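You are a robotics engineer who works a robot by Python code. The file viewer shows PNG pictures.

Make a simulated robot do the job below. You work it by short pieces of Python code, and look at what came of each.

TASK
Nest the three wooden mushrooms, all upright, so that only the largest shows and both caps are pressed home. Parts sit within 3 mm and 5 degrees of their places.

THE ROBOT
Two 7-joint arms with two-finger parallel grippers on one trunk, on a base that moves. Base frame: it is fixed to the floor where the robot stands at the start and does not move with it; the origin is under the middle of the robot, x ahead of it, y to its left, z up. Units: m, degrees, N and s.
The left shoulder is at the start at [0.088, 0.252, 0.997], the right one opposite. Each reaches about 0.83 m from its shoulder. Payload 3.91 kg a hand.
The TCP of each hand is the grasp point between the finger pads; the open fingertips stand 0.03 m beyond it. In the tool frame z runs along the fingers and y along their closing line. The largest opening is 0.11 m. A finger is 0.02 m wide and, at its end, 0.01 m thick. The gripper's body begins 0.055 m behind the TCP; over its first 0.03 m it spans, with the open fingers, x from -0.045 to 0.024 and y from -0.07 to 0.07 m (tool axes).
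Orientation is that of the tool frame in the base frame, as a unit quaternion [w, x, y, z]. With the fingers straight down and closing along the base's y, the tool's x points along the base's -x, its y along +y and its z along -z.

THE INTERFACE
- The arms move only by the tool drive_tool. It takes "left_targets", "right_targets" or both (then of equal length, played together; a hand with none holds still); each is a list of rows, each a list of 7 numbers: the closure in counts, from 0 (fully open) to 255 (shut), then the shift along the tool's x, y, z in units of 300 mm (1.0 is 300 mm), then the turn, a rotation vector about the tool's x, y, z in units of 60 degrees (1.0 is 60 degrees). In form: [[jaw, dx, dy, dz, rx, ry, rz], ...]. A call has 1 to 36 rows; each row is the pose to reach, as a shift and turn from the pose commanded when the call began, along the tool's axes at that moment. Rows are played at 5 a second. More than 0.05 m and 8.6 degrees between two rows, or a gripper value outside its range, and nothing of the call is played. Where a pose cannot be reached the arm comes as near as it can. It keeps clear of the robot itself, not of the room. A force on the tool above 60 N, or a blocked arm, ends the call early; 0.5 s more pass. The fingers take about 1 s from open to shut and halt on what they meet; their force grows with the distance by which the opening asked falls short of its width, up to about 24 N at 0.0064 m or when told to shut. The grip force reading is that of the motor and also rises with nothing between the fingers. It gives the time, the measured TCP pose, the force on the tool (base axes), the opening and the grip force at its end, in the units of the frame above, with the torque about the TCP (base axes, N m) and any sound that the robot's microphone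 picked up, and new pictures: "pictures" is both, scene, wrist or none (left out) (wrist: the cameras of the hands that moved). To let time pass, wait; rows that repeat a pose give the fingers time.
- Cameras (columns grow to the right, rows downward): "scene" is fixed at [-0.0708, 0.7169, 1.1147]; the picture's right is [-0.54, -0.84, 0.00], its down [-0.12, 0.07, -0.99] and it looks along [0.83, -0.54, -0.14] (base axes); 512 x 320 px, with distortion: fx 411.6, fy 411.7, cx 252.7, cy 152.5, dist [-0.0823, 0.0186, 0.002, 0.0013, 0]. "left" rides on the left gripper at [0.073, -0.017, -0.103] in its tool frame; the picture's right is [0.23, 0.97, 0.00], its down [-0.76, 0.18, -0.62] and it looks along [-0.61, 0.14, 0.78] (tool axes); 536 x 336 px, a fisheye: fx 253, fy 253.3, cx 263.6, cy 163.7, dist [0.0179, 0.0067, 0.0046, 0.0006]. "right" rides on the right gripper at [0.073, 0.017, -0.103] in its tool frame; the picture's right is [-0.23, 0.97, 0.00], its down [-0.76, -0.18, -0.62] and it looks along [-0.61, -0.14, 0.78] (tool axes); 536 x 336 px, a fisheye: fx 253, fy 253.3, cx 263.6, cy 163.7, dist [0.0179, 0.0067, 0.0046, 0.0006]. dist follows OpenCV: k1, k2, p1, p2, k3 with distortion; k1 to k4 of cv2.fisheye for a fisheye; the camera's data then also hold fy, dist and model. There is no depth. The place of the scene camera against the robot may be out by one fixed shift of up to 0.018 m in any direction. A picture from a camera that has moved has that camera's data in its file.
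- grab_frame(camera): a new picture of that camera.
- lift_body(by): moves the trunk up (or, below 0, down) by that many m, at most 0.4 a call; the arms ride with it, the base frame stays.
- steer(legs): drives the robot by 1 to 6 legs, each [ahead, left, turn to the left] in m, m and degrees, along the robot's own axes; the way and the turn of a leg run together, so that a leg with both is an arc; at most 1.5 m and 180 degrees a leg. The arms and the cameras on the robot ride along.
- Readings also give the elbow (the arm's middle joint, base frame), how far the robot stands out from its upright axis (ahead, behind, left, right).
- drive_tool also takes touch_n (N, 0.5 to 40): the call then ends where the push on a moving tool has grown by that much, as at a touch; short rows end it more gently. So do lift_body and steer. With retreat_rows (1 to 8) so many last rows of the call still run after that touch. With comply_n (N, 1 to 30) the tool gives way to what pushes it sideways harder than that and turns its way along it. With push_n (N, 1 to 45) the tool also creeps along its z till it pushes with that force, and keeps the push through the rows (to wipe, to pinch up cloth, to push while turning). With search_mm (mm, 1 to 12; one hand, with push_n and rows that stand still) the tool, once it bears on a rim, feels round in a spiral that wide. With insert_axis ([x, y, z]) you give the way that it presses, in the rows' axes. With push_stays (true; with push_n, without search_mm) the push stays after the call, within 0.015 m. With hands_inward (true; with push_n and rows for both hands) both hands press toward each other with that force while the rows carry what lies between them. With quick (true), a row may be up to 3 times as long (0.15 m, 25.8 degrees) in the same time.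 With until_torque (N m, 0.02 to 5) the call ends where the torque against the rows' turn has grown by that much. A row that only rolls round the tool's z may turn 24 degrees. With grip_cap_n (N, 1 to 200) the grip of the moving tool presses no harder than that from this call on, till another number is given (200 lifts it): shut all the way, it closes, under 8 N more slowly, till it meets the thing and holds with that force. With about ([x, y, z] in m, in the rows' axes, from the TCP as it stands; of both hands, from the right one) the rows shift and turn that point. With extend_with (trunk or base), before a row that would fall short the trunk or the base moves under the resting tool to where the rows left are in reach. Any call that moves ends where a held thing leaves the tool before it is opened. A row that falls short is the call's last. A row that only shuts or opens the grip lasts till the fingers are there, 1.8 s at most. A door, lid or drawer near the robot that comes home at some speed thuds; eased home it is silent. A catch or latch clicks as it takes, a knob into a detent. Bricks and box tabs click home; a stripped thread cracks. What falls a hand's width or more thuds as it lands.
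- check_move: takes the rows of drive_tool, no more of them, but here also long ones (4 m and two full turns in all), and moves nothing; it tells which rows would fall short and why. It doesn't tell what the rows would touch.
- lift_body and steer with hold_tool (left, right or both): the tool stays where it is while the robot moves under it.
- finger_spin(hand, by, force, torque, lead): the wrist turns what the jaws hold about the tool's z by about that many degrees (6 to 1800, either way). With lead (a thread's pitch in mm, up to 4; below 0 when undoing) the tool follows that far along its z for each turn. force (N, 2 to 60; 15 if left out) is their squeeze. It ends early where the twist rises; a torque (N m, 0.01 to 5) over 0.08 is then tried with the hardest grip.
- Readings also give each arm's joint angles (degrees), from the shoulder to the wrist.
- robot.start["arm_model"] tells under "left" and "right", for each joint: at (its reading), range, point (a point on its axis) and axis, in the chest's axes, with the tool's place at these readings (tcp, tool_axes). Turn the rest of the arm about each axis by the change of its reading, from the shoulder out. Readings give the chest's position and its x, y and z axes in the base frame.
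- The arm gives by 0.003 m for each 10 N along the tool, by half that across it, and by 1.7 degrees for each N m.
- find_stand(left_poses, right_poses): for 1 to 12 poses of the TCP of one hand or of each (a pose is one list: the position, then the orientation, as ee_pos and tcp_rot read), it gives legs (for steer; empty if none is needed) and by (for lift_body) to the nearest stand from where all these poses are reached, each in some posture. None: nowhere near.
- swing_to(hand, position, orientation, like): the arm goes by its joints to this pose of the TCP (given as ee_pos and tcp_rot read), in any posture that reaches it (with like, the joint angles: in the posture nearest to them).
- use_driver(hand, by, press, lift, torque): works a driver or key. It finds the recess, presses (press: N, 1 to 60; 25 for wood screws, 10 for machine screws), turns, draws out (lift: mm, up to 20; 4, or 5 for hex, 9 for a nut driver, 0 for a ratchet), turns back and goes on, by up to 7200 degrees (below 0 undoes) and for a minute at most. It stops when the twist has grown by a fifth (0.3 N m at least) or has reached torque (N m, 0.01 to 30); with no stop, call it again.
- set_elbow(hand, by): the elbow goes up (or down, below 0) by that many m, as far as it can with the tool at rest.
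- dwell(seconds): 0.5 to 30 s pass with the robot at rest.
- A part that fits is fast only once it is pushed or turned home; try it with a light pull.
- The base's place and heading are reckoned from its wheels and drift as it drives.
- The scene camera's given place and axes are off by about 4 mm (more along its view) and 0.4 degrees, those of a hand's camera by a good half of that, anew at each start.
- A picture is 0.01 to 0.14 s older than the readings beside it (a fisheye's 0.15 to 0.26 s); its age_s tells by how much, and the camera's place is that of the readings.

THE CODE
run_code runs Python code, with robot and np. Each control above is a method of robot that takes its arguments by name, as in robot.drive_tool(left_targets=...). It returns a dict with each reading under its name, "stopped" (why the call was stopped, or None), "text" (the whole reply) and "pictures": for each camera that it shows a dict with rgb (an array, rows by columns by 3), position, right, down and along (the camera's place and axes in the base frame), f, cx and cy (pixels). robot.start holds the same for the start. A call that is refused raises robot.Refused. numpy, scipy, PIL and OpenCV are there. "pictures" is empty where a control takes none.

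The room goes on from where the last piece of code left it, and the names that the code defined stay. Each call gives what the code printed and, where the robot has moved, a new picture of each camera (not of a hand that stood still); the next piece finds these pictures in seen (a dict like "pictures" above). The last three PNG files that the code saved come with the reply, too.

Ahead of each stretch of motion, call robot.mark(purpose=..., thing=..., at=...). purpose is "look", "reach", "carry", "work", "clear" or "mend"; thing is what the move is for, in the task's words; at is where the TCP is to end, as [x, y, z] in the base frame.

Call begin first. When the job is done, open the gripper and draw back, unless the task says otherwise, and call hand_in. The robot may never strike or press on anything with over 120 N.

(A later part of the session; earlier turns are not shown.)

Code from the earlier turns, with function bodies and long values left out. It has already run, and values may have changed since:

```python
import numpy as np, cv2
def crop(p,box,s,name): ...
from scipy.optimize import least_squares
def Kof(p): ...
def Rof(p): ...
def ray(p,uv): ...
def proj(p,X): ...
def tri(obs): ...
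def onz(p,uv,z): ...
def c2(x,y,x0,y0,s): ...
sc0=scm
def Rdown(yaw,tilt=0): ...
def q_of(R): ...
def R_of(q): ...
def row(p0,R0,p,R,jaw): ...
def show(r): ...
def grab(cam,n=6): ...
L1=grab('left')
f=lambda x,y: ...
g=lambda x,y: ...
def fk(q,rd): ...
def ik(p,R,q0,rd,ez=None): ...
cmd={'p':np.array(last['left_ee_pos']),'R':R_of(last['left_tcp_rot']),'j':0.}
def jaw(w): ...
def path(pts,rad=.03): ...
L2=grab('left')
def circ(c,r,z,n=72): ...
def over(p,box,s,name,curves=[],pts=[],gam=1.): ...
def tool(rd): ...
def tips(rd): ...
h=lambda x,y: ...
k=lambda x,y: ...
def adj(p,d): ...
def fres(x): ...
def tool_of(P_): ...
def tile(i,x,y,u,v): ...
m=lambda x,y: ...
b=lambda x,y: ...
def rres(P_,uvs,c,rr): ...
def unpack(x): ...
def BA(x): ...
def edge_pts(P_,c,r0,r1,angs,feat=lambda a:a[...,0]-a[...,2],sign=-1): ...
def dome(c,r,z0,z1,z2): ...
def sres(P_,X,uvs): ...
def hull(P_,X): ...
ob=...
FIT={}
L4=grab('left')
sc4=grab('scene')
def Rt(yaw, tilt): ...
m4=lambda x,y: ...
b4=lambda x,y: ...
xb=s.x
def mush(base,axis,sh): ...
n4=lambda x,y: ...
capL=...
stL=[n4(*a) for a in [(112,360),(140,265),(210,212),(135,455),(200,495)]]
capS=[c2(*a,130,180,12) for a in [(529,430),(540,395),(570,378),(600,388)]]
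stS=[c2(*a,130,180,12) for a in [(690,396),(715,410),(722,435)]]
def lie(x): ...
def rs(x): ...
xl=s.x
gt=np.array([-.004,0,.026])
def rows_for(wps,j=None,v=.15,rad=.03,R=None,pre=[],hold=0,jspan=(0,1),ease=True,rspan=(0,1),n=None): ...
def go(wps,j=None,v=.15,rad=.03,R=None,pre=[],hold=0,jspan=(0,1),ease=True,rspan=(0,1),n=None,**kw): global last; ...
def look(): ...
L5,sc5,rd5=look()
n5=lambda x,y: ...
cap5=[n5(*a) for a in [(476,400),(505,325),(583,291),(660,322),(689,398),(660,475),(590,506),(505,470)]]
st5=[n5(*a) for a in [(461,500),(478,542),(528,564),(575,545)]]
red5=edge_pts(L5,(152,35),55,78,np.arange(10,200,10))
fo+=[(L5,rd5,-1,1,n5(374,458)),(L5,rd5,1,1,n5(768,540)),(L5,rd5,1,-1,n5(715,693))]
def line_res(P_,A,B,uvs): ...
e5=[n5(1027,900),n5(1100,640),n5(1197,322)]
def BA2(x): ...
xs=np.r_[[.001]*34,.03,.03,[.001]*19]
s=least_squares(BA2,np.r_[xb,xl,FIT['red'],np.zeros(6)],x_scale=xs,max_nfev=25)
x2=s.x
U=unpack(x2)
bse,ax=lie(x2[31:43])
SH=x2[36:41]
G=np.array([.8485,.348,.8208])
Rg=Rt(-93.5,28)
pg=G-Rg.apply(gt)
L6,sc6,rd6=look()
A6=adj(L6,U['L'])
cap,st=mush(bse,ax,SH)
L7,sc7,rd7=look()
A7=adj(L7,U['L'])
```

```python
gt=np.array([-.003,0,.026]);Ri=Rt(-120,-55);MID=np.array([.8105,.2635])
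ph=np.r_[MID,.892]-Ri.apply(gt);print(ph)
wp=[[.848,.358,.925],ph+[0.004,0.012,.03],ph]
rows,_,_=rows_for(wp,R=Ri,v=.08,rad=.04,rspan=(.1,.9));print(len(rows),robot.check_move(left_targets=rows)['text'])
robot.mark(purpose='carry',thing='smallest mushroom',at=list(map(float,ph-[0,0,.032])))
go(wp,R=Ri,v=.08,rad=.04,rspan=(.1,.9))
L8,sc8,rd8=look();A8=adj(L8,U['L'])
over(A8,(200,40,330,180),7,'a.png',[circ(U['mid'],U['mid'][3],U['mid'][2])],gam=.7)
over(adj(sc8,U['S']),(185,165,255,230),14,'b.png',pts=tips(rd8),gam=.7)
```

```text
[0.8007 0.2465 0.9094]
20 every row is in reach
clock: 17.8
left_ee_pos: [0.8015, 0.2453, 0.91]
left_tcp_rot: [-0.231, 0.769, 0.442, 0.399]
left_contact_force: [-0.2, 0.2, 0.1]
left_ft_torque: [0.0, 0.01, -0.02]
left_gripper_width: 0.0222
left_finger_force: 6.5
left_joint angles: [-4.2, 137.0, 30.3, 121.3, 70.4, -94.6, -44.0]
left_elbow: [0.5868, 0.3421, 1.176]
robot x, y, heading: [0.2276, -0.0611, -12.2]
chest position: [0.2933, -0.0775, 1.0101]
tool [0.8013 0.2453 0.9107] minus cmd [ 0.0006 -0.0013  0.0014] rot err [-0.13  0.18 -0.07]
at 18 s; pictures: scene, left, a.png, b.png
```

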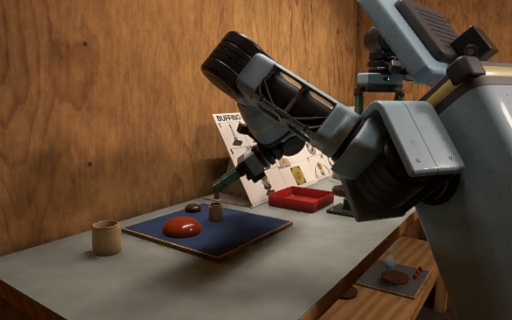

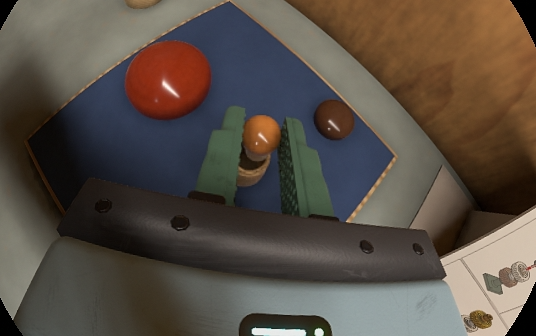

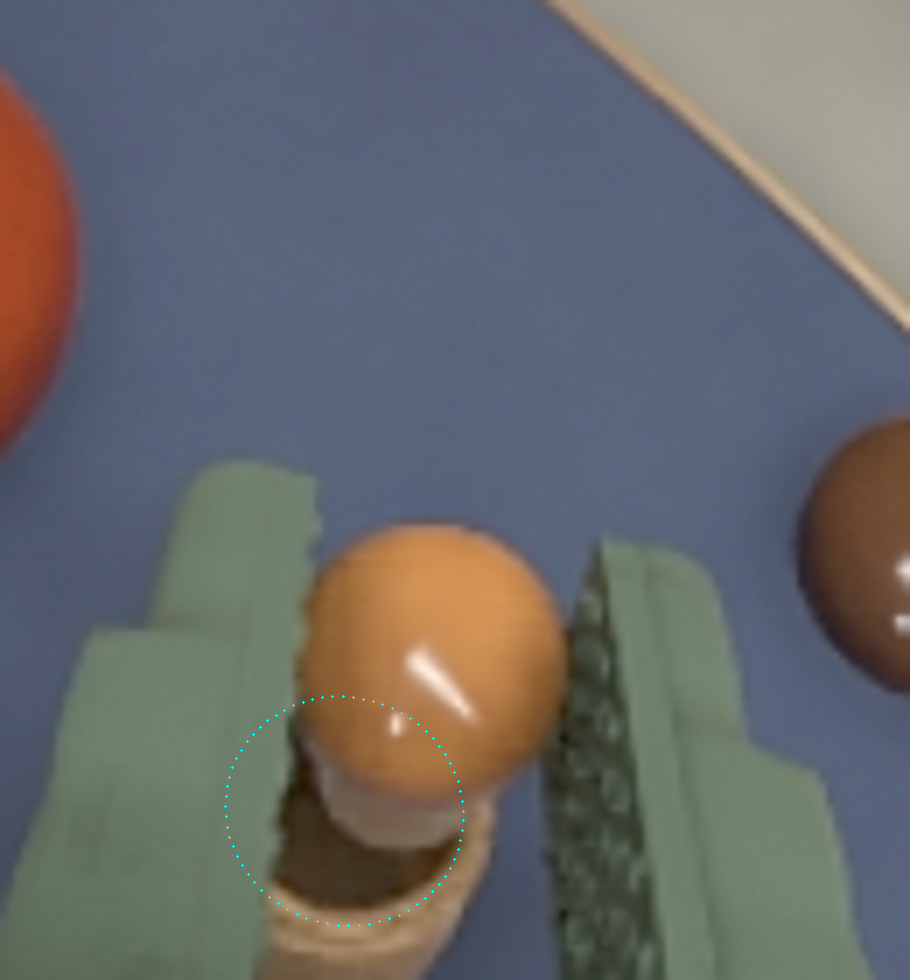

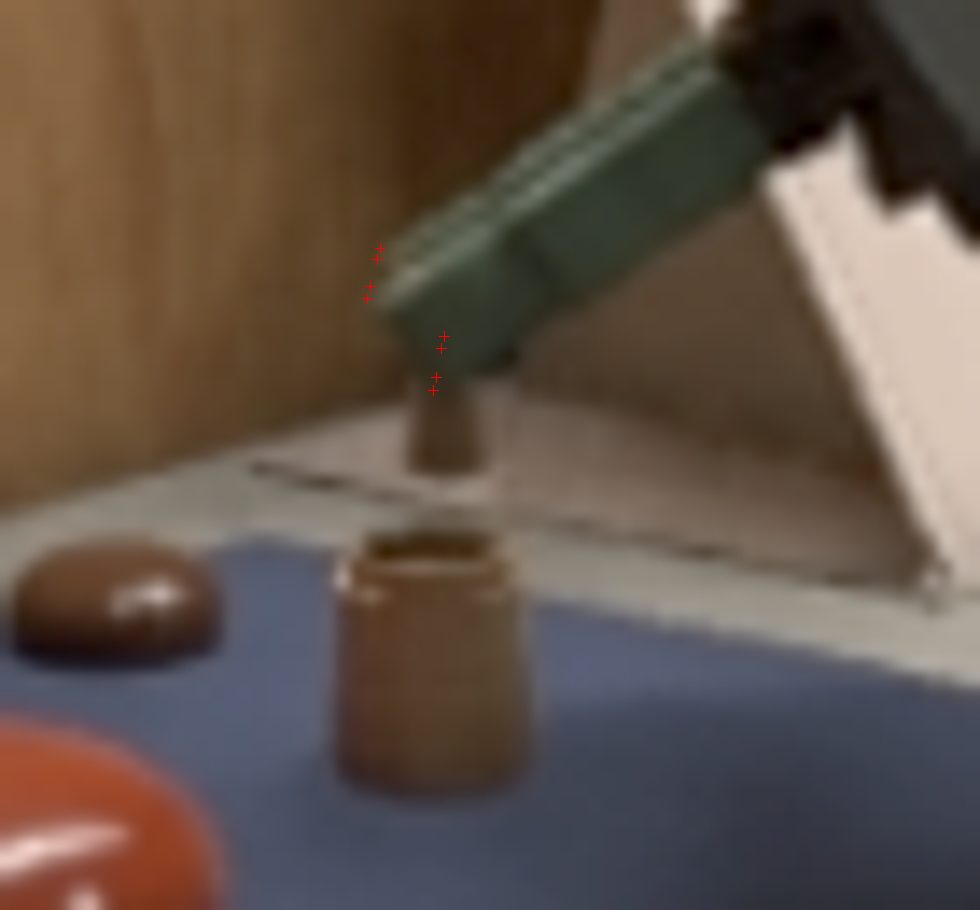

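```python
n8=lambda x,y:c2(x,y,200,40,7); s8=lambda x,y:c2(x,y,185,165,14)
cap8=[n8(*a) for a in [(325,565),(375,530),(435,521),(500,540),(552,595),(570,665),(545,745),(500,785),(425,801),(355,780)]]
st8=[n8(*a) for a in [(322,800),(350,835),(400,850),(445,842)]]
rim8=[n8(*a) for a in [(275,888),(310,904),(355,909),(400,895),(440,862)]]
AS8=adj(sc8,U['S']);p8,R8=tool_of(L8)
def rs(x):
    g_=x[:3];a=np.r_[x[3:5],1];a/=np.linalg.norm(a);b_=g_-a*.027
    cap,st=mush(b_,a,[.0084,.0115,*SH[2:]]);c=np.r_[x[5:7],.8512]
    return np.r_[sres(A8,cap,cap8)/.7,sres(A8,st,st8)/.7,rres(A8,rim8,c,.0128)/.5,
      ((proj(AS8,b_)-proj(AS8,c))-(np.array(s8(445,465))-s8(430,549)))/.25,(R8.inv().apply(g_-p8)-gt)/[.003,.001,.003]]
s=least_squares(rs,[.81,.263,.893,0.001,0.001,.81,.263],x_scale=[.001]*3+[.03]*2+[.001]*2);x=s.x;print(x,s.fun.round(1),'gt',R8.inv().apply(x[:3]-p8),'move',x[5:7]-x[:2],np.degrees(x[3:5]))
x8=x
bp=edge_pts(L8,(334,120),16,24,np.arange(0,360,15))
s=least_squares(lambda x:sres(A8,dome(x[:2],x[2],.8105,.817,.829),bp),[.917,.279,.021],x_scale=.001);print('brown',s.x,s.fun.std())
```

```text
[ 0.8117  0.2623  0.8927 -0.0319  0.0782  0.8102  0.2646] [ 0.6  0.4  0.1 -0.1 -0.3  0.3  1.   0.3 -0.1  0.   0.3 -0.  -0.5  0.4
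  0.1 -0.   0.  -0.3  0.2  0.  -0.4 -0.1  0.5  0.2] gt [-0.0033  0.0005  0.0267] move [-0.0015  0.0023] [-1.8278  4.4781]
brown [0.9192 0.281  0.0226] 1.2492230543747944
at 18 s; pictures: none, as the robot has not moved
```

```python
gt=np.array([-.0033,.0003,.0267])
Gc=cmd['p']+cmd['R'].apply(gt);Ri=Rt(-120,-57.5)
d=np.array([-.0012,.0024,0])
go([Gc+d+[0,0,-.009]-Ri.apply(gt),Gc+d+[0,0,-.030]-Ri.apply(gt)],R=Ri,n=7,rad=.004,rspan=(0,.4),ease=False,touch_n=3)
L9,sc9,rd9=look();A9=adj(L9,U['L'])
over(A9,(220,95,305,175),12,'a.png',gam=.7)
over(adj(sc9,U['S']),(185,165,255,230),14,'b.png',gam=.7)
```

```text
clock: 19.7
left_ee_pos: [0.799, 0.247, 0.8798]
left_tcp_rot: [-0.241, 0.759, 0.439, 0.416]
left_contact_force: [-1.0, 0.7, -0.1]
left_ft_torque: [0.01, -0.01, 0.0]
left_gripper_width: 0.0222
left_finger_force: 6.4
left_joint angles: [-11.0, 136.2, 31.9, 122.1, 64.9, -97.6, -39.4]
left_elbow: [0.6015, 0.3378, 1.1525]
robot x, y, heading: [0.2276, -0.0611, -12.2]
chest position: [0.2932, -0.0775, 1.0102]
tool [0.7992 0.2476 0.8792] minus cmd [ 0.0001 -0.0007  0.0008] rot err [-0.11 -0.02  0.18]
at 20 s; pictures: scene, left, a.png, b.png
```

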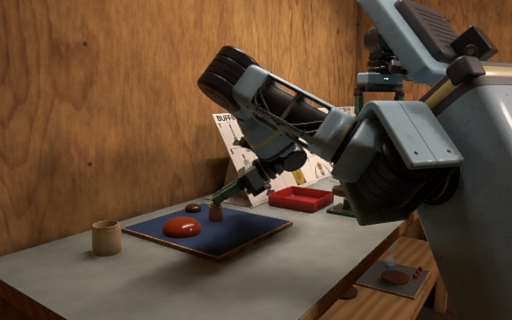

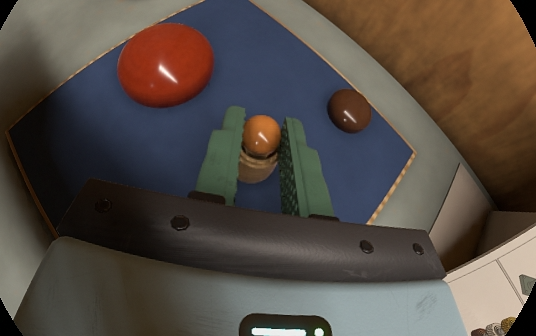

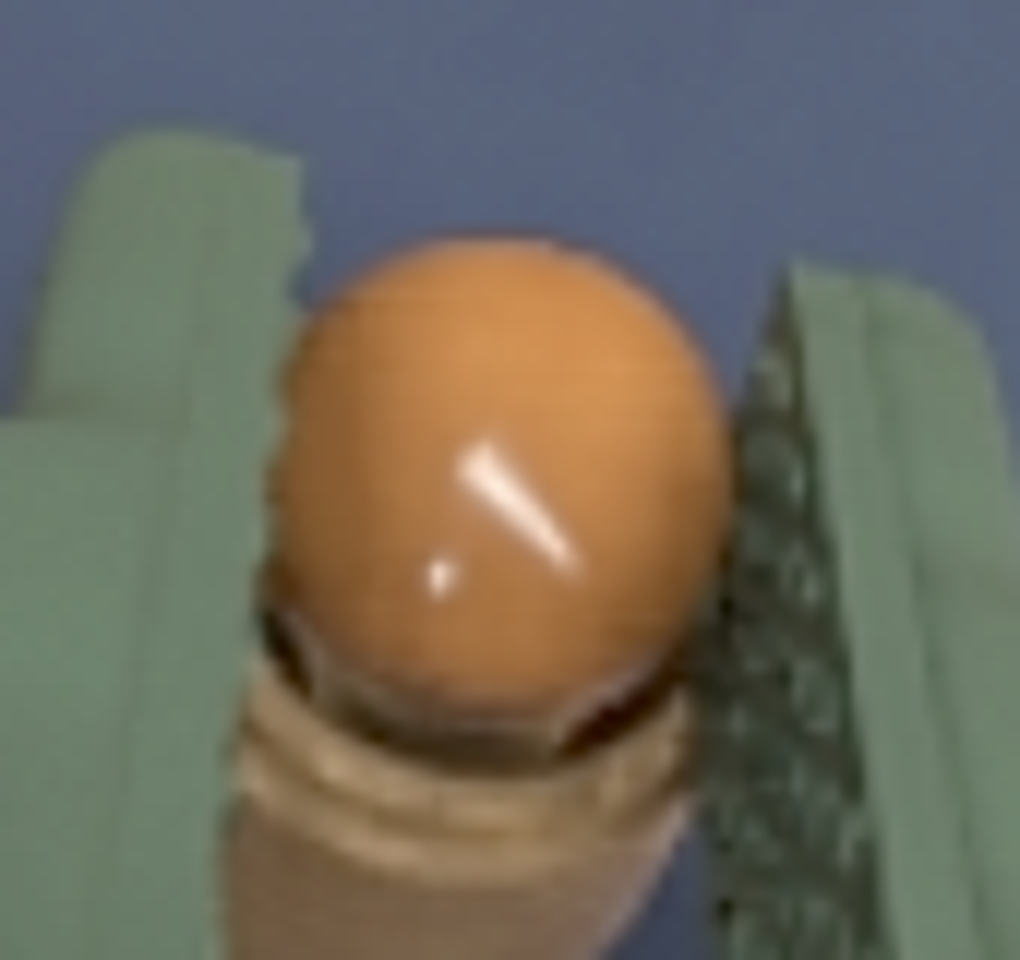

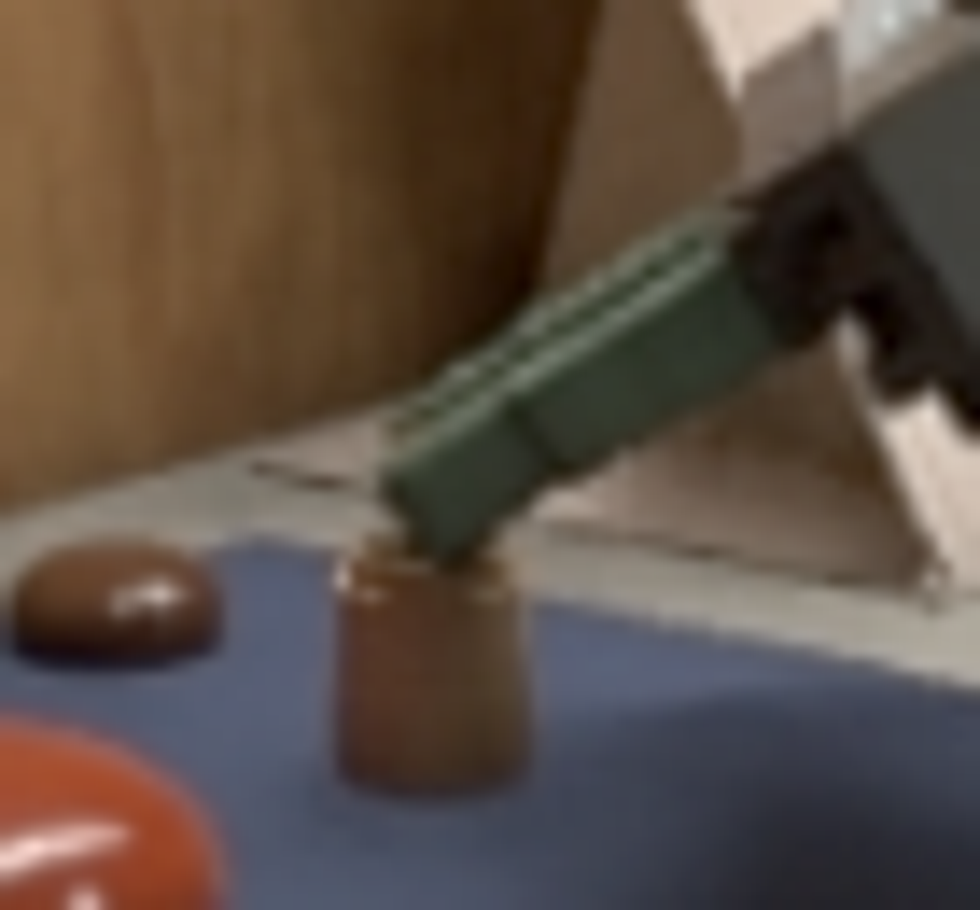

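```python
n9=lambda x,y:c2(x,y,220,95,12)
rim9=[n9(*a) for a in [(262,655),(310,705),(380,752),(490,777),(580,762),(650,715),(675,690)]]
sh9=[n9(*a) for a in [(240,790),(320,840),(400,876),(480,888),(570,870),(660,815)]]
p9,R9=tool_of(L9);g9=p9+R9.apply(R8.inv().apply(x8[:3]-p8));print(g9)
for z in (.849,.8512,.853):
    s=least_squares(lambda x:rres(A9,rim9,np.r_[x,z],.0128),[.81,.264],x_scale=.001);print(z,s.x,s.x-g9[:2],s.fun.round(1))
    s=least_squares(lambda x:rres(A9,sh9,np.r_[x,z-.005],.0168),[.81,.264],x_scale=.001);print('  sh',s.x,s.x-g9[:2],s.fun.round(1))
# scene: shift of the finger between the two pictures
def gray(P_): return cv2.cvtColor(P_['rgb'],cv2.COLOR_RGB2GRAY).astype(np.float32)
a=cv2.resize(sc8['rgb'][165:230,185:255],None,fx=10,fy=10,interpolation=cv2.INTER_CUBIC);b_=cv2.resize(sc9['rgb'][165:230,185:255],None,fx=10,fy=10,interpolation=cv2.INTER_CUBIC)
fe=lambda a:np.clip((a[...,1].astype(np.float32)-a[...,0])/(a[...,1].astype(np.float32)+a[...,0]+10),-.12,.1)
T=fe(a)[90:240,250:420];res=cv2.matchTemplate(fe(b_),T,cv2.TM_CCOEFF_NORMED);iy,ix=np.unravel_index(res.argmax(),res.shape);print((ix-250)/10,(iy-90)/10,res.max())
print(proj(AS8,p9+R9.apply([.008,0,.018]))-proj(AS8,p8+R8.apply([.008,0,.018])))
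```

```text
[0.81   0.2653 0.8621]
0.849 [0.8115 0.266 ] [0.0015 0.0007] [ 0.5 -0.1 -0.2 -0.2  0.   0.   0.3]
  sh [0.8114 0.2658] [0.0014 0.0006] [ 0.2 -0.5  0.   0.3  0.1 -0.2]
0.8512 [0.8109 0.2654] [0.0009 0.0002] [ 0.4 -0.1 -0.2 -0.1  0.1 -0.   0.2]
  sh [0.8108 0.2654] [0.0008 0.0001] [ 0.1 -0.5  0.1  0.4  0.1 -0.3]
0.853 [0.8104 0.265 ] [ 0.0003 -0.0003] [ 0.3 -0.2 -0.1 -0.1  0.1 -0.1  0.2]
  sh [0.8103 0.265 ] [ 0.0003 -0.0003] [ 0.1 -0.5  0.1  0.4  0.1 -0.3]
-0.5 11.9 0.9635081
[-0.4154 12.3178]
at 20 s; pictures: none, as the robot has not moved
```

```python
go([cmd['p']+[.001,.0004,-.003]],n=2,ease=False,touch_n=2.5)
L10,sc10,rd10=look();A10=adj(L10,U['L']);p10,R10=tool_of(L10);g10=p10+R10.apply(R8.inv().apply(x8[:3]-p8));print(g10)
over(A10,(220,95,305,175),12,'a.png',[circ(g10,.0128,.8507),circ(g10,.0168,.8457)],gam=.7)
over(adj(sc10,U['S']),(185,165,255,230),14,'b.png',gam=.7)
```

```text
clock: 20.8
left_ee_pos: [0.7994, 0.2477, 0.8793]
left_tcp_rot: [-0.241, 0.759, 0.439, 0.416]
left_contact_force: [-0.8, 0.4, -0.8]
left_ft_torque: [-0.01, -0.02, 0.0]
left_gripper_width: 0.0222
left_finger_force: 6.2
left_joint angles: [-11.1, 136.3, 31.8, 122.0, 64.8, -97.4, -39.3]
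left_elbow: [0.6025, 0.3389, 1.152]
robot x, y, heading: [0.2276, -0.0611, -12.2]
chest position: [0.2932, -0.0775, 1.0101]
stopped in row 2 (left hand): the force on the tool changed by as much as was asked; the commanded pose now lies on the row's line, as far along as the tool got
tool [0.7995 0.2479 0.8778] minus cmd [ 0.0001  0.0002 -0.0015] rot err [0.   0.07 0.16]
[0.8102 0.2656 0.8607]
at 21 s; pictures: scene, a.png, b.png
```

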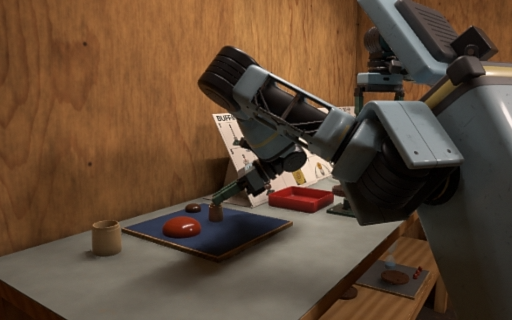

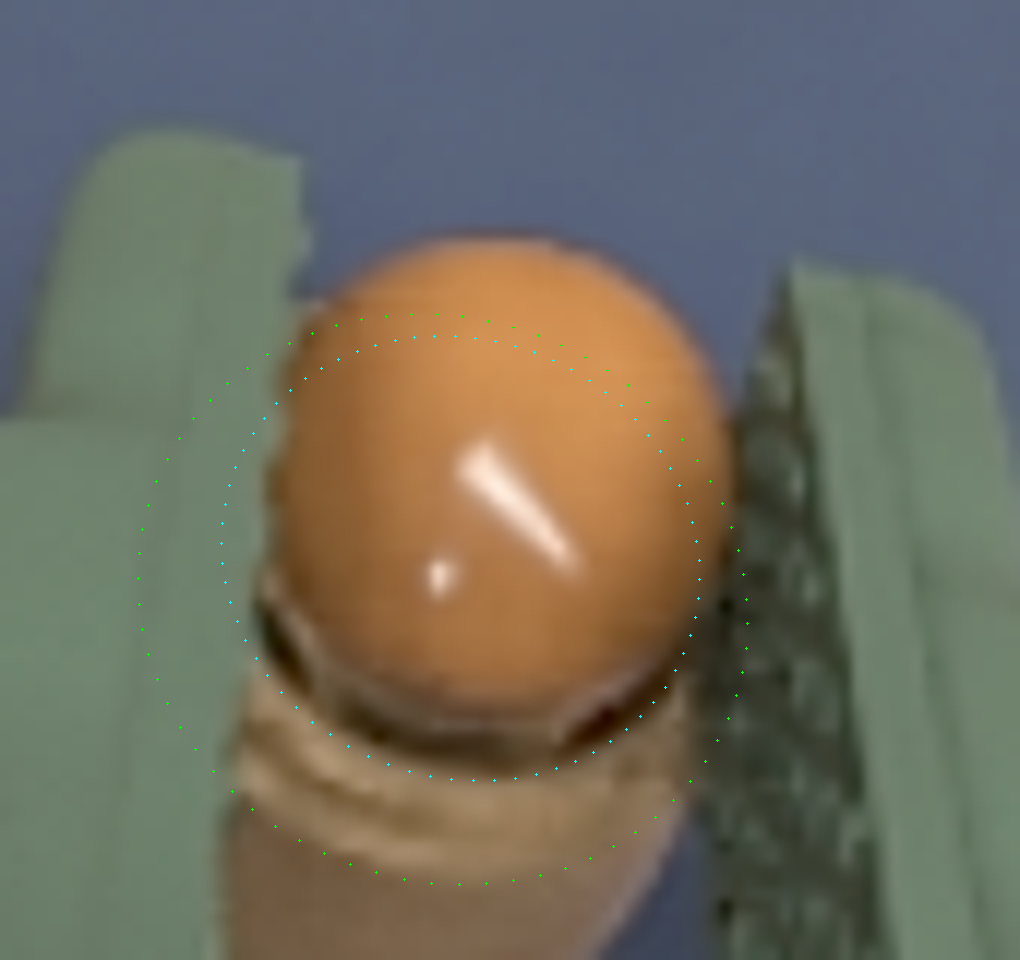

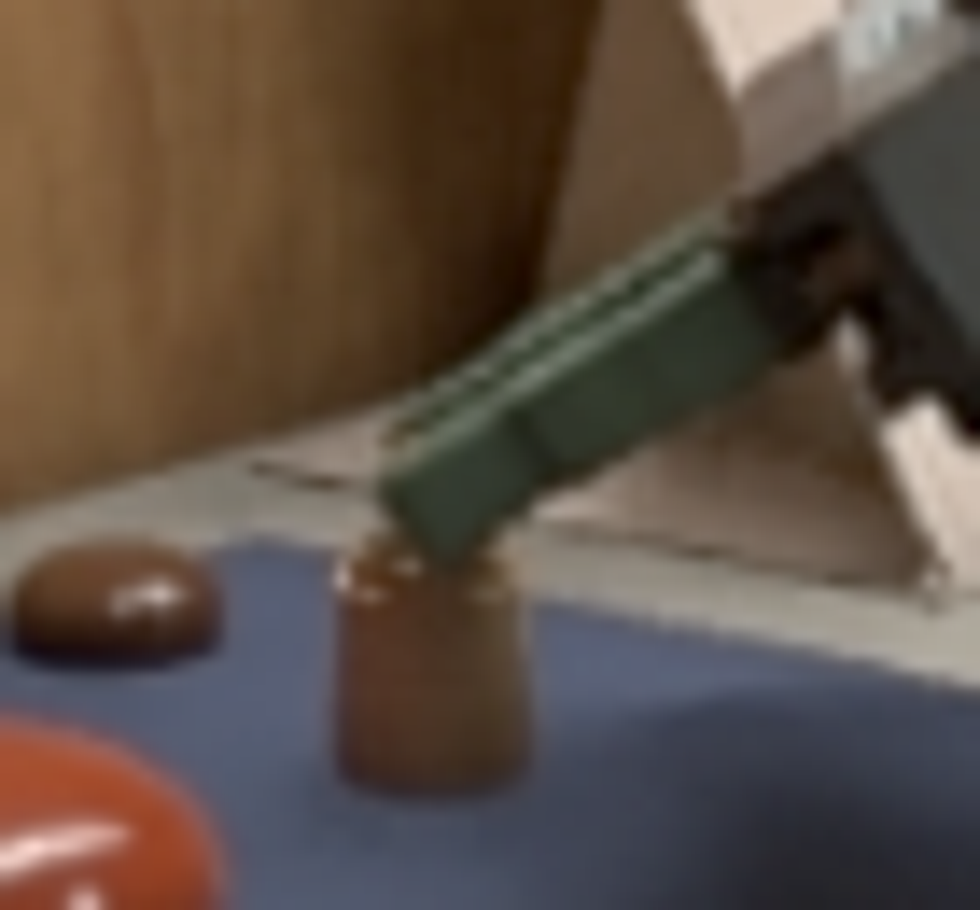

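```python
cmd['p']=np.array([.7995,.2483,.8773])
robot.mark(purpose='clear',thing='smallest mushroom',at=list(map(float,cmd['p'])))
r=robot.drive_tool(left_targets=[[jaw(.029),0,0,0,0,0,0]]);last=r;cmd['j']=jaw(.029);print(r['text'])
L11,sc11,rd11=look();A11=adj(L11,U['L'])
cap,st=mush(np.r_[.8107,.2655,.813],[0,1e-9,1],[.0084,.0115,*SH[2:]])
over(A11,(220,95,305,175),12,'a.png',[circ([.8107,.2655],.0128,.8507),hull(A11,cap)],gam=.7)
over(adj(sc11,U['S']),(185,165,255,230),14,'b.png',gam=.7)
```

```text
clock: 21.3
left_ee_pos: [0.7994, 0.2478, 0.8793]
left_tcp_rot: [-0.241, 0.759, 0.439, 0.416]
left_contact_force: [-0.4, -0.2, 0.0]
left_mean force: [-0.16, 0.4, 0.24]
left_ft_torque: [-0.01, 0.01, 0.02]
left_gripper_width: 0.029
left_finger_force: 0.0
left_joint angles: [-11.1, 136.3, 31.8, 122.0, 64.8, -97.4, -39.3]
left_elbow: [0.6025, 0.3389, 1.152]
right_ee_pos: [0.6506, -0.1301, 1.0774]
right_tcp_rot: [0.0, 0.105, 0.994, 0.0]
right_contact_force: [-0.8, -0.4, 0.0]
right_mean force: [-0.27, 0.5, 0.14]
right_ft_torque: [0.01, -0.02, 0.0]
right_gripper_width: 0.1101
right_finger_force: 0.0
right_joint angles: [146.6, 4.5, -67.0, 84.2, 110.1, -115.1, 88.5]
right_elbow: [0.5589, -0.3904, 1.1296]
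left joints allow a turn about the tool's z of: [130.0, -220.0]
trunk travel left (down, up): [-0.257, 0.257]
robot x, y, heading: [0.2276, -0.0611, -12.2]
stands out: [0.543, 0.321, 0.55, 0.32]
chest position: [0.2933, -0.0775, 1.0101]
chest axes: [[0.793, -0.1685, -0.5855], [0.2079, 0.9782, 0.0], [0.5727, -0.1217, 0.8107]]
tool [0.7995 0.2479 0.8778] minus cmd [-0.     -0.0004  0.0005] rot err [-0.01  0.06  0.16]
at 21 s; pictures: scene, left, a.png, b.png
```

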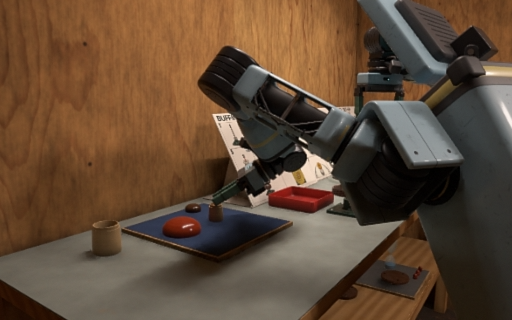

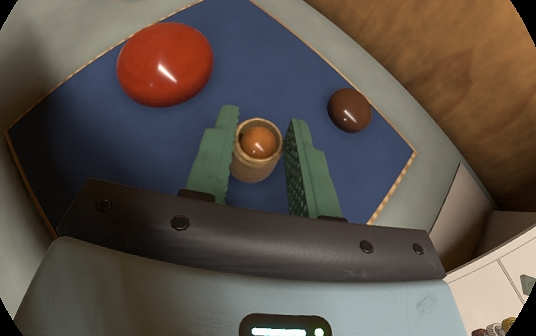

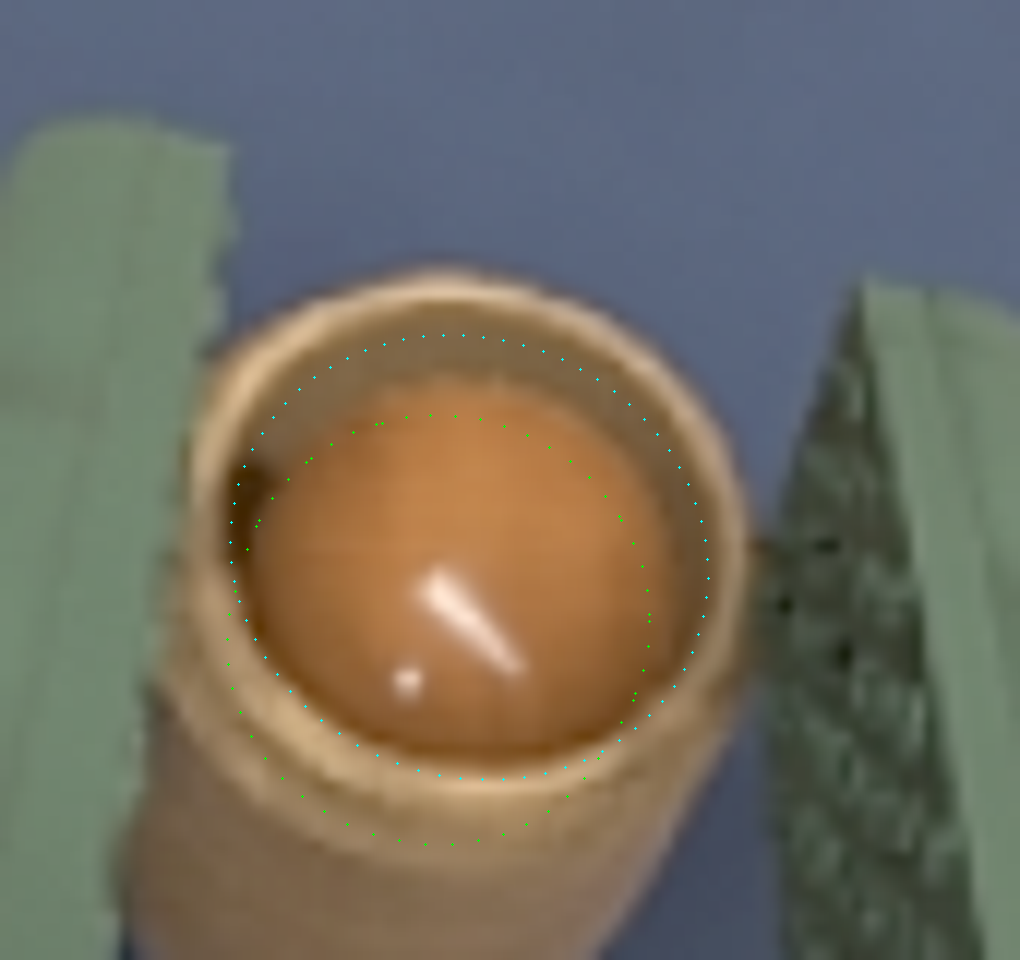

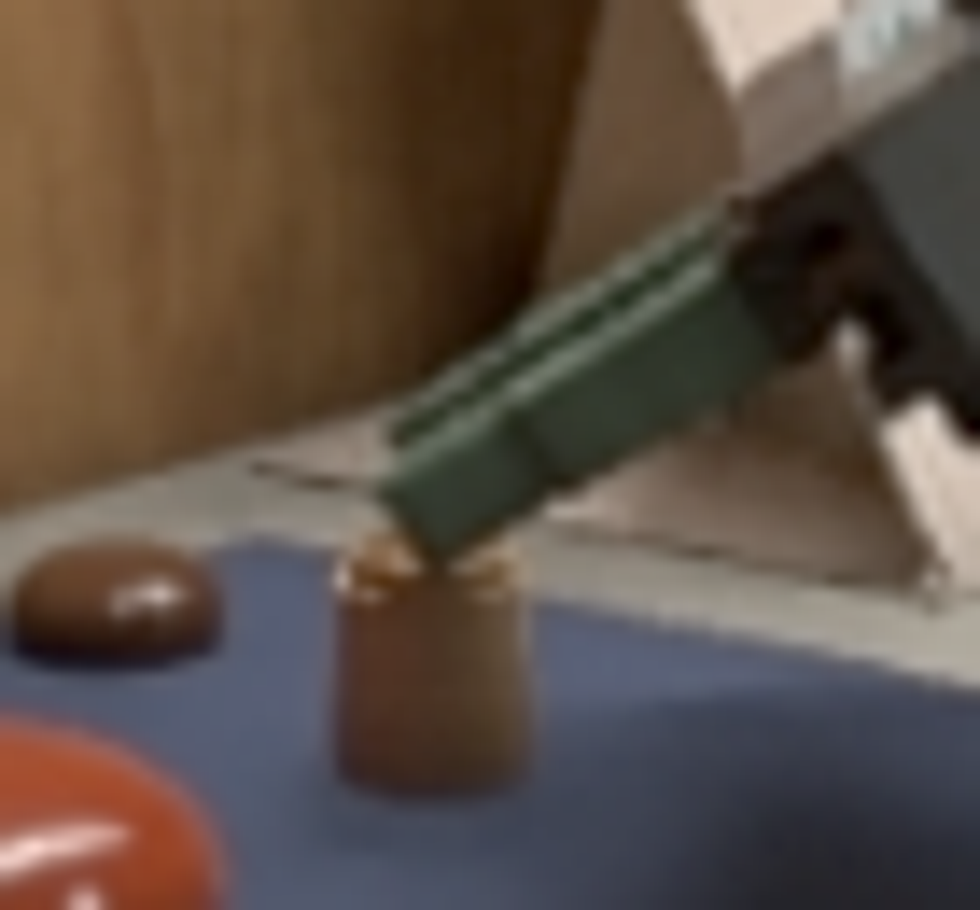

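```python
RV=Rt(-110,0);BR=np.array([.9175,.2795])
wp=[[.80,.248,.925],[.905,.276,.925],[*BR,.878]]
rows,_,_=rows_for(wp,R=RV,v=.08,rad=.035,rspan=(.08,.9),j=jaw(.066),jspan=(.1,.6));print(len(rows),robot.check_move(left_targets=rows)['text'])
robot.mark(purpose='reach',thing='middle mushroom cap',at=[*map(float,BR),.842])
go(wp,R=RV,v=.08,rad=.035,rspan=(.08,.9),j=jaw(.066),jspan=(.1,.6))
L12,sc12,rd12=look();A12=adj(L12,U['L']);Xb=dome(BR,.0212,.81,.817,.829)
over(A12,(180,50,360,180),6,'a.png',[hull(A12,Xb)],pts=tips(rd12),gam=.7)
over(adj(sc12,U['S']),(170,175,240,230),14,'b.png',pts=tips(rd12),gam=.7)
```

```text
13 every row is in reach
clock: 24.4
left_ee_pos: [0.9186, 0.2789, 0.8784]
left_tcp_rot: [0.0, 0.818, 0.575, 0.001]
left_contact_force: [-0.3, -0.7, -0.4]
left_ft_torque: [0.01, -0.01, 0.02]
left_gripper_width: 0.0668
left_finger_force: 0.0
left_joint angles: [-24.9, 130.5, 49.4, 65.2, 114.3, -82.7, -90.5]
left_elbow: [0.6192, 0.3576, 1.0926]
robot x, y, heading: [0.2276, -0.0611, -12.2]
chest position: [0.2933, -0.0775, 1.0101]
tool [0.9171 0.2794 0.8784] minus cmd [-0.0004 -0.0001  0.0004] rot err [-0.12 -0.03  0.08]
at 24 s; pictures: scene, left, a.png, b.png
```

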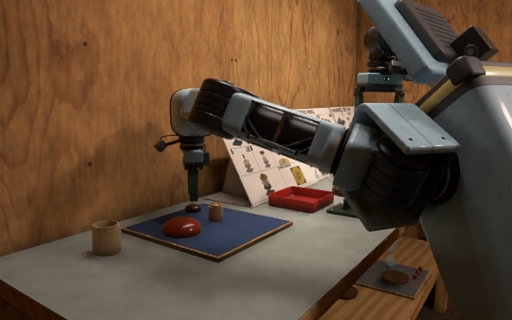

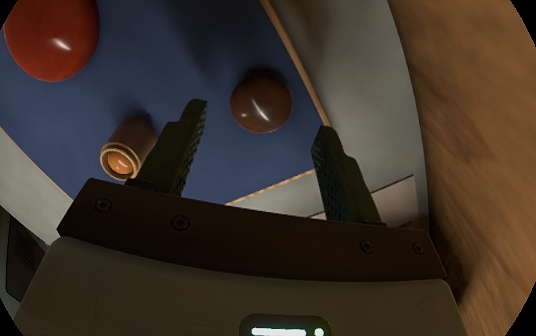

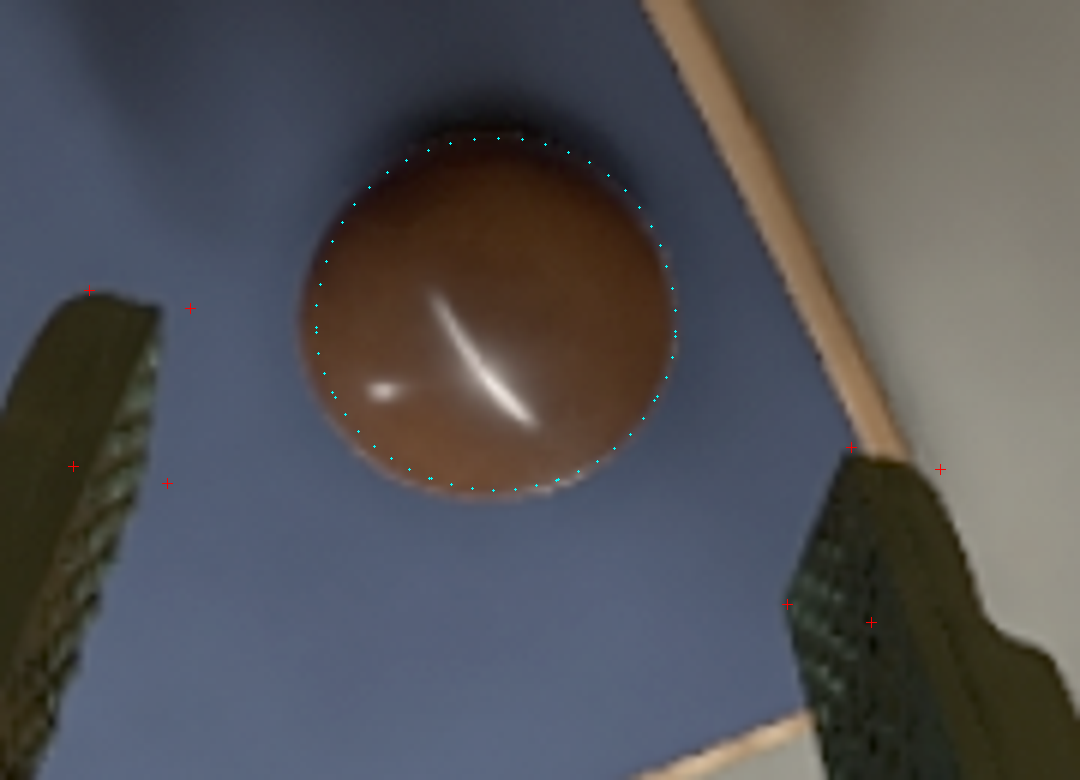

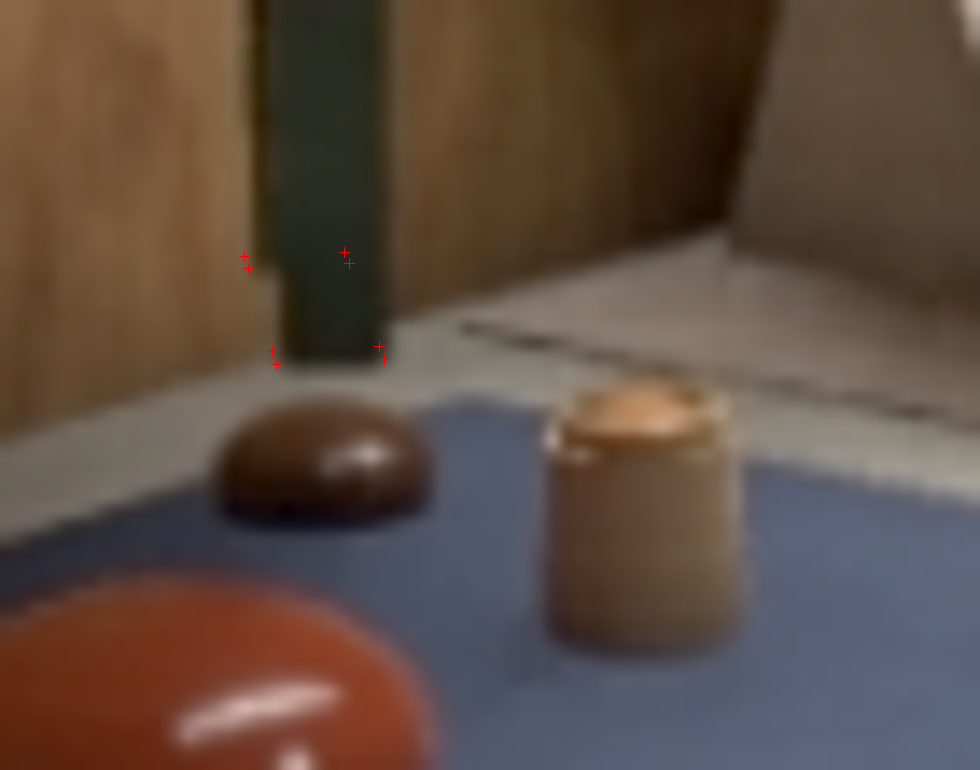

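```python
rim11=[n9(*a) for a in [(222,510),(255,405),(340,330),(445,303),(560,325),(660,395),(722,500),(722,600),(675,695),(590,755),(490,773),(380,752),(280,680),(235,600)]]
cap11=[n9(*a) for a in [(250,560),(275,475),(340,410),(400,380),(470,372),(560,398),(630,455),(672,540),(675,630)]]
s=least_squares(lambda x:rres(A11,rim11,np.r_[x[:2],.8512],x[2]),[.81,.264,.013],x_scale=.001);print('rim11',s.x,s.fun.round(1));c11=s.x
for zb in (.813,.815,.817):
    s=least_squares(lambda x:sres(A11,mush(np.r_[x,zb],[0,1e-9,1],[.0084,.0114,.025,.030,.039])[0],cap11),[.81,.265],x_scale=.001);print(zb,s.x-c11[:2],s.fun.round(1))
n12=lambda x,y:c2(x,y,180,50,6)
br12=[n12(*a) for a in [(298,320),(325,220),(400,152),(490,130),(590,160),(655,228),(680,320),(655,410),(590,472),(490,503),(400,482),(325,415)]]
def rs(x):
    X=dome(x[:2],x[2],.8105,x[3],x[4]);X2=dome(x[:2]+x[5:7],x[2],.8105,x[3],x[4])
    return np.r_[sres(A12,X,br12),sres(adj(sc0,U['S']),X2,ob['brown'][2][1])*2,x[5:7]/.002,(x[3]-.817)/.003]
s=least_squares(rs,[*BR,.022,.817,.83,0,0],x_scale=.001);print(s.x,s.fun.round(1));xbr=s.x
over(A12,(92,110,167,190),12,'a.png',gam=.7)
```

```text
rim11 [0.8112 0.2663 0.0136] [-0.1 -0.  -0.   0.1 -0.  -0.1  0.2 -0.1 -0.1 -0.1 -0.1  0.1  0.2 -0. ]
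0.813 [0.0014 0.001 ] [ 0.5  0.7  0.   0.  -0.1 -0.1  0.   0.4  1. ]
0.815 [0.0007 0.0002] [ 0.3  0.5 -0.   0.  -0.  -0.1 -0.   0.2  0.7]
0.817 [-0.0001 -0.0007] [ 0.1  0.4 -0.1  0.   0.  -0.1 -0.1  0.1  0.4]
[ 0.9165  0.2792  0.0225  0.8166  0.8296 -0.0002 -0.001 ] [ 0.   0.1  0.1  0.3 -0.  -0.   0.3  0.1 -0.2  0.3  0.2  0.  -0.8 -0.4
  0.4 -0.5 -0.4 -0.4  0.3 -0.4 -0.1 -0.5 -0.1]
at 24 s; pictures: a.png
```

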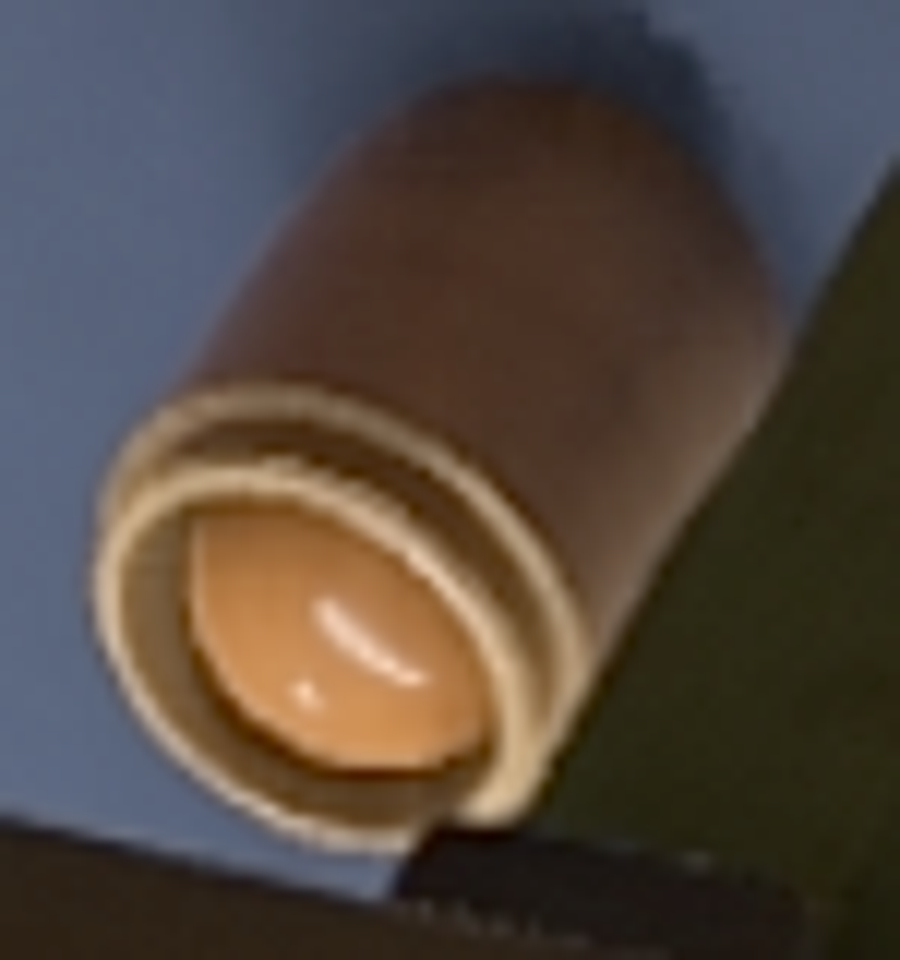

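```python
go([[.9166,.2787,.8418]],v=.03)
L13,sc13,rd13=look();A13=adj(L13,U['L']);Xb=dome(xbr[:2],.0225,.8105,.8166,.8296)
over(A13,(180,60,360,190),6,'a.png',[hull(A13,Xb)],pts=tips(rd13),gam=.7)
over(adj(sc13,U['S']),(170,175,240,230),14,'b.png',pts=tips(rd13),gam=.6)
```

```text
clock: 26.1
left_ee_pos: [0.9169, 0.278, 0.8425]
left_tcp_rot: [0.0, 0.818, 0.575, 0.001]
left_contact_force: [0.7, 1.3, 0.4]
left_ft_torque: [0.02, 0.0, 0.01]
left_gripper_width: 0.0668
left_finger_force: 0.0
left_joint angles: [-28.0, 129.8, 48.7, 66.9, 113.5, -78.4, -89.7]
left_elbow: [0.6217, 0.3578, 1.0841]
robot x, y, heading: [0.2276, -0.0611, -12.2]
chest position: [0.2933, -0.0775, 1.0101]
tool [0.9162 0.2797 0.8422] minus cmd [-0.0004  0.001   0.0004] rot err [-0.04  0.02  0.13]
at 26 s; pictures: scene, left, a.png, b.png
```

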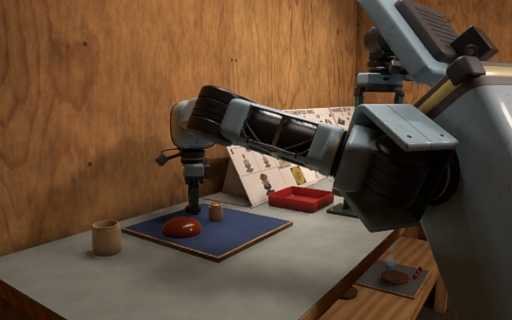

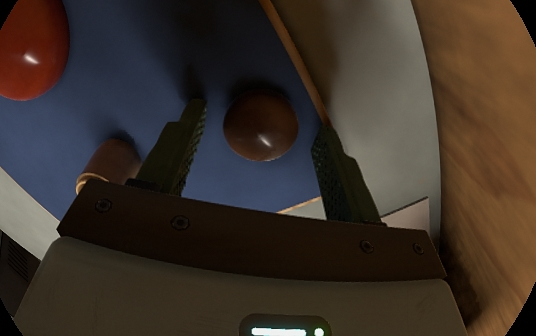

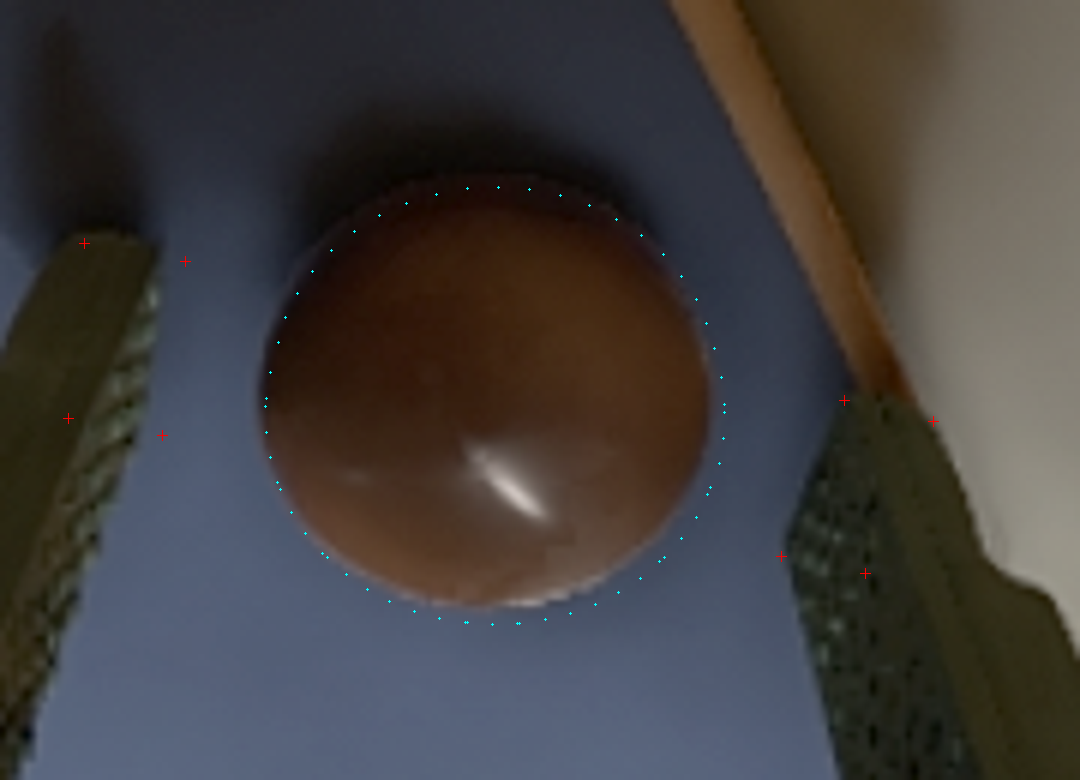

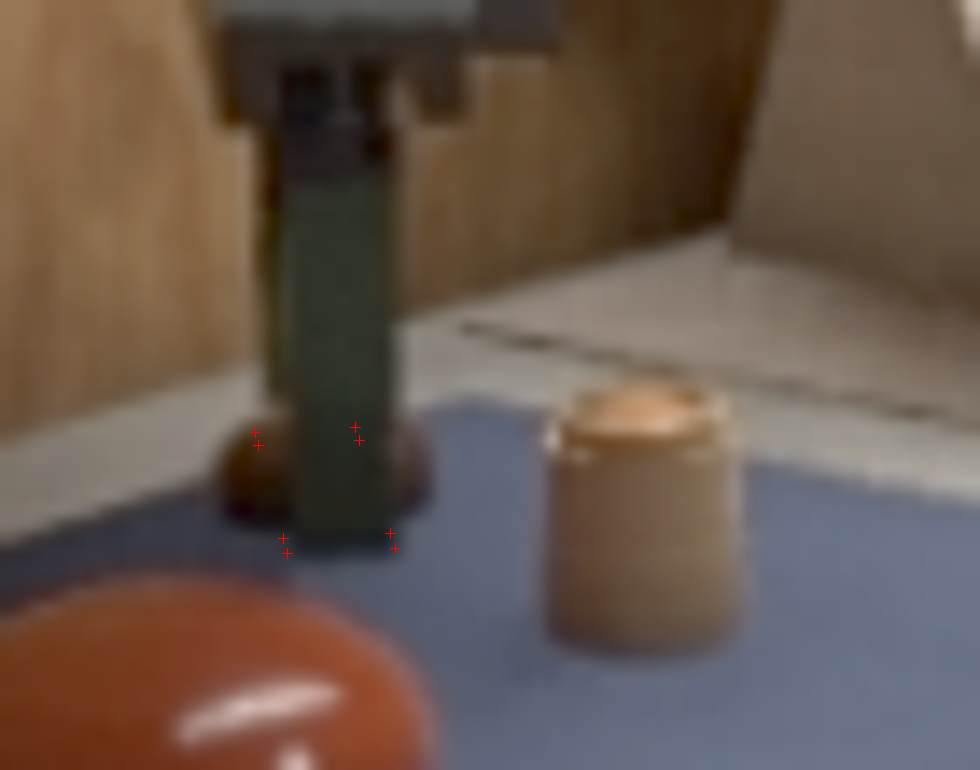

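```python
go([cmd['p']+[0,0,-.0006]],j=255,n=1,hold=2,ease=False,grip_cap_n=200)
L14,sc14,rd14=look();A14=adj(L14,U['L'])
over(A14,(200,70,330,180),8,'a.png',[hull(A14,Xb)],gam=.6)
```

```text
clock: 27.3
left_ee_pos: [0.9169, 0.278, 0.8426]
left_tcp_rot: [0.0, 0.818, 0.575, 0.001]
left_contact_force: [-0.3, 0.0, -0.5]
left_mean force: [-0.09, -0.42, -0.01]
left_ft_torque: [0.01, -0.06, 0.02]
left_gripper_width: 0.0428
left_finger_force: 23.9
left_joint angles: [-28.0, 129.8, 48.7, 66.9, 113.5, -78.4, -89.7]
left_elbow: [0.6217, 0.3578, 1.0841]
robot x, y, heading: [0.2276, -0.0611, -12.2]
chest position: [0.2933, -0.0775, 1.0101]
tool [0.9163 0.2798 0.8422] minus cmd [-0.0003  0.0011  0.001 ] rot err [-0.04 -0.    0.12]
at 27 s; pictures: scene, left, a.png
```

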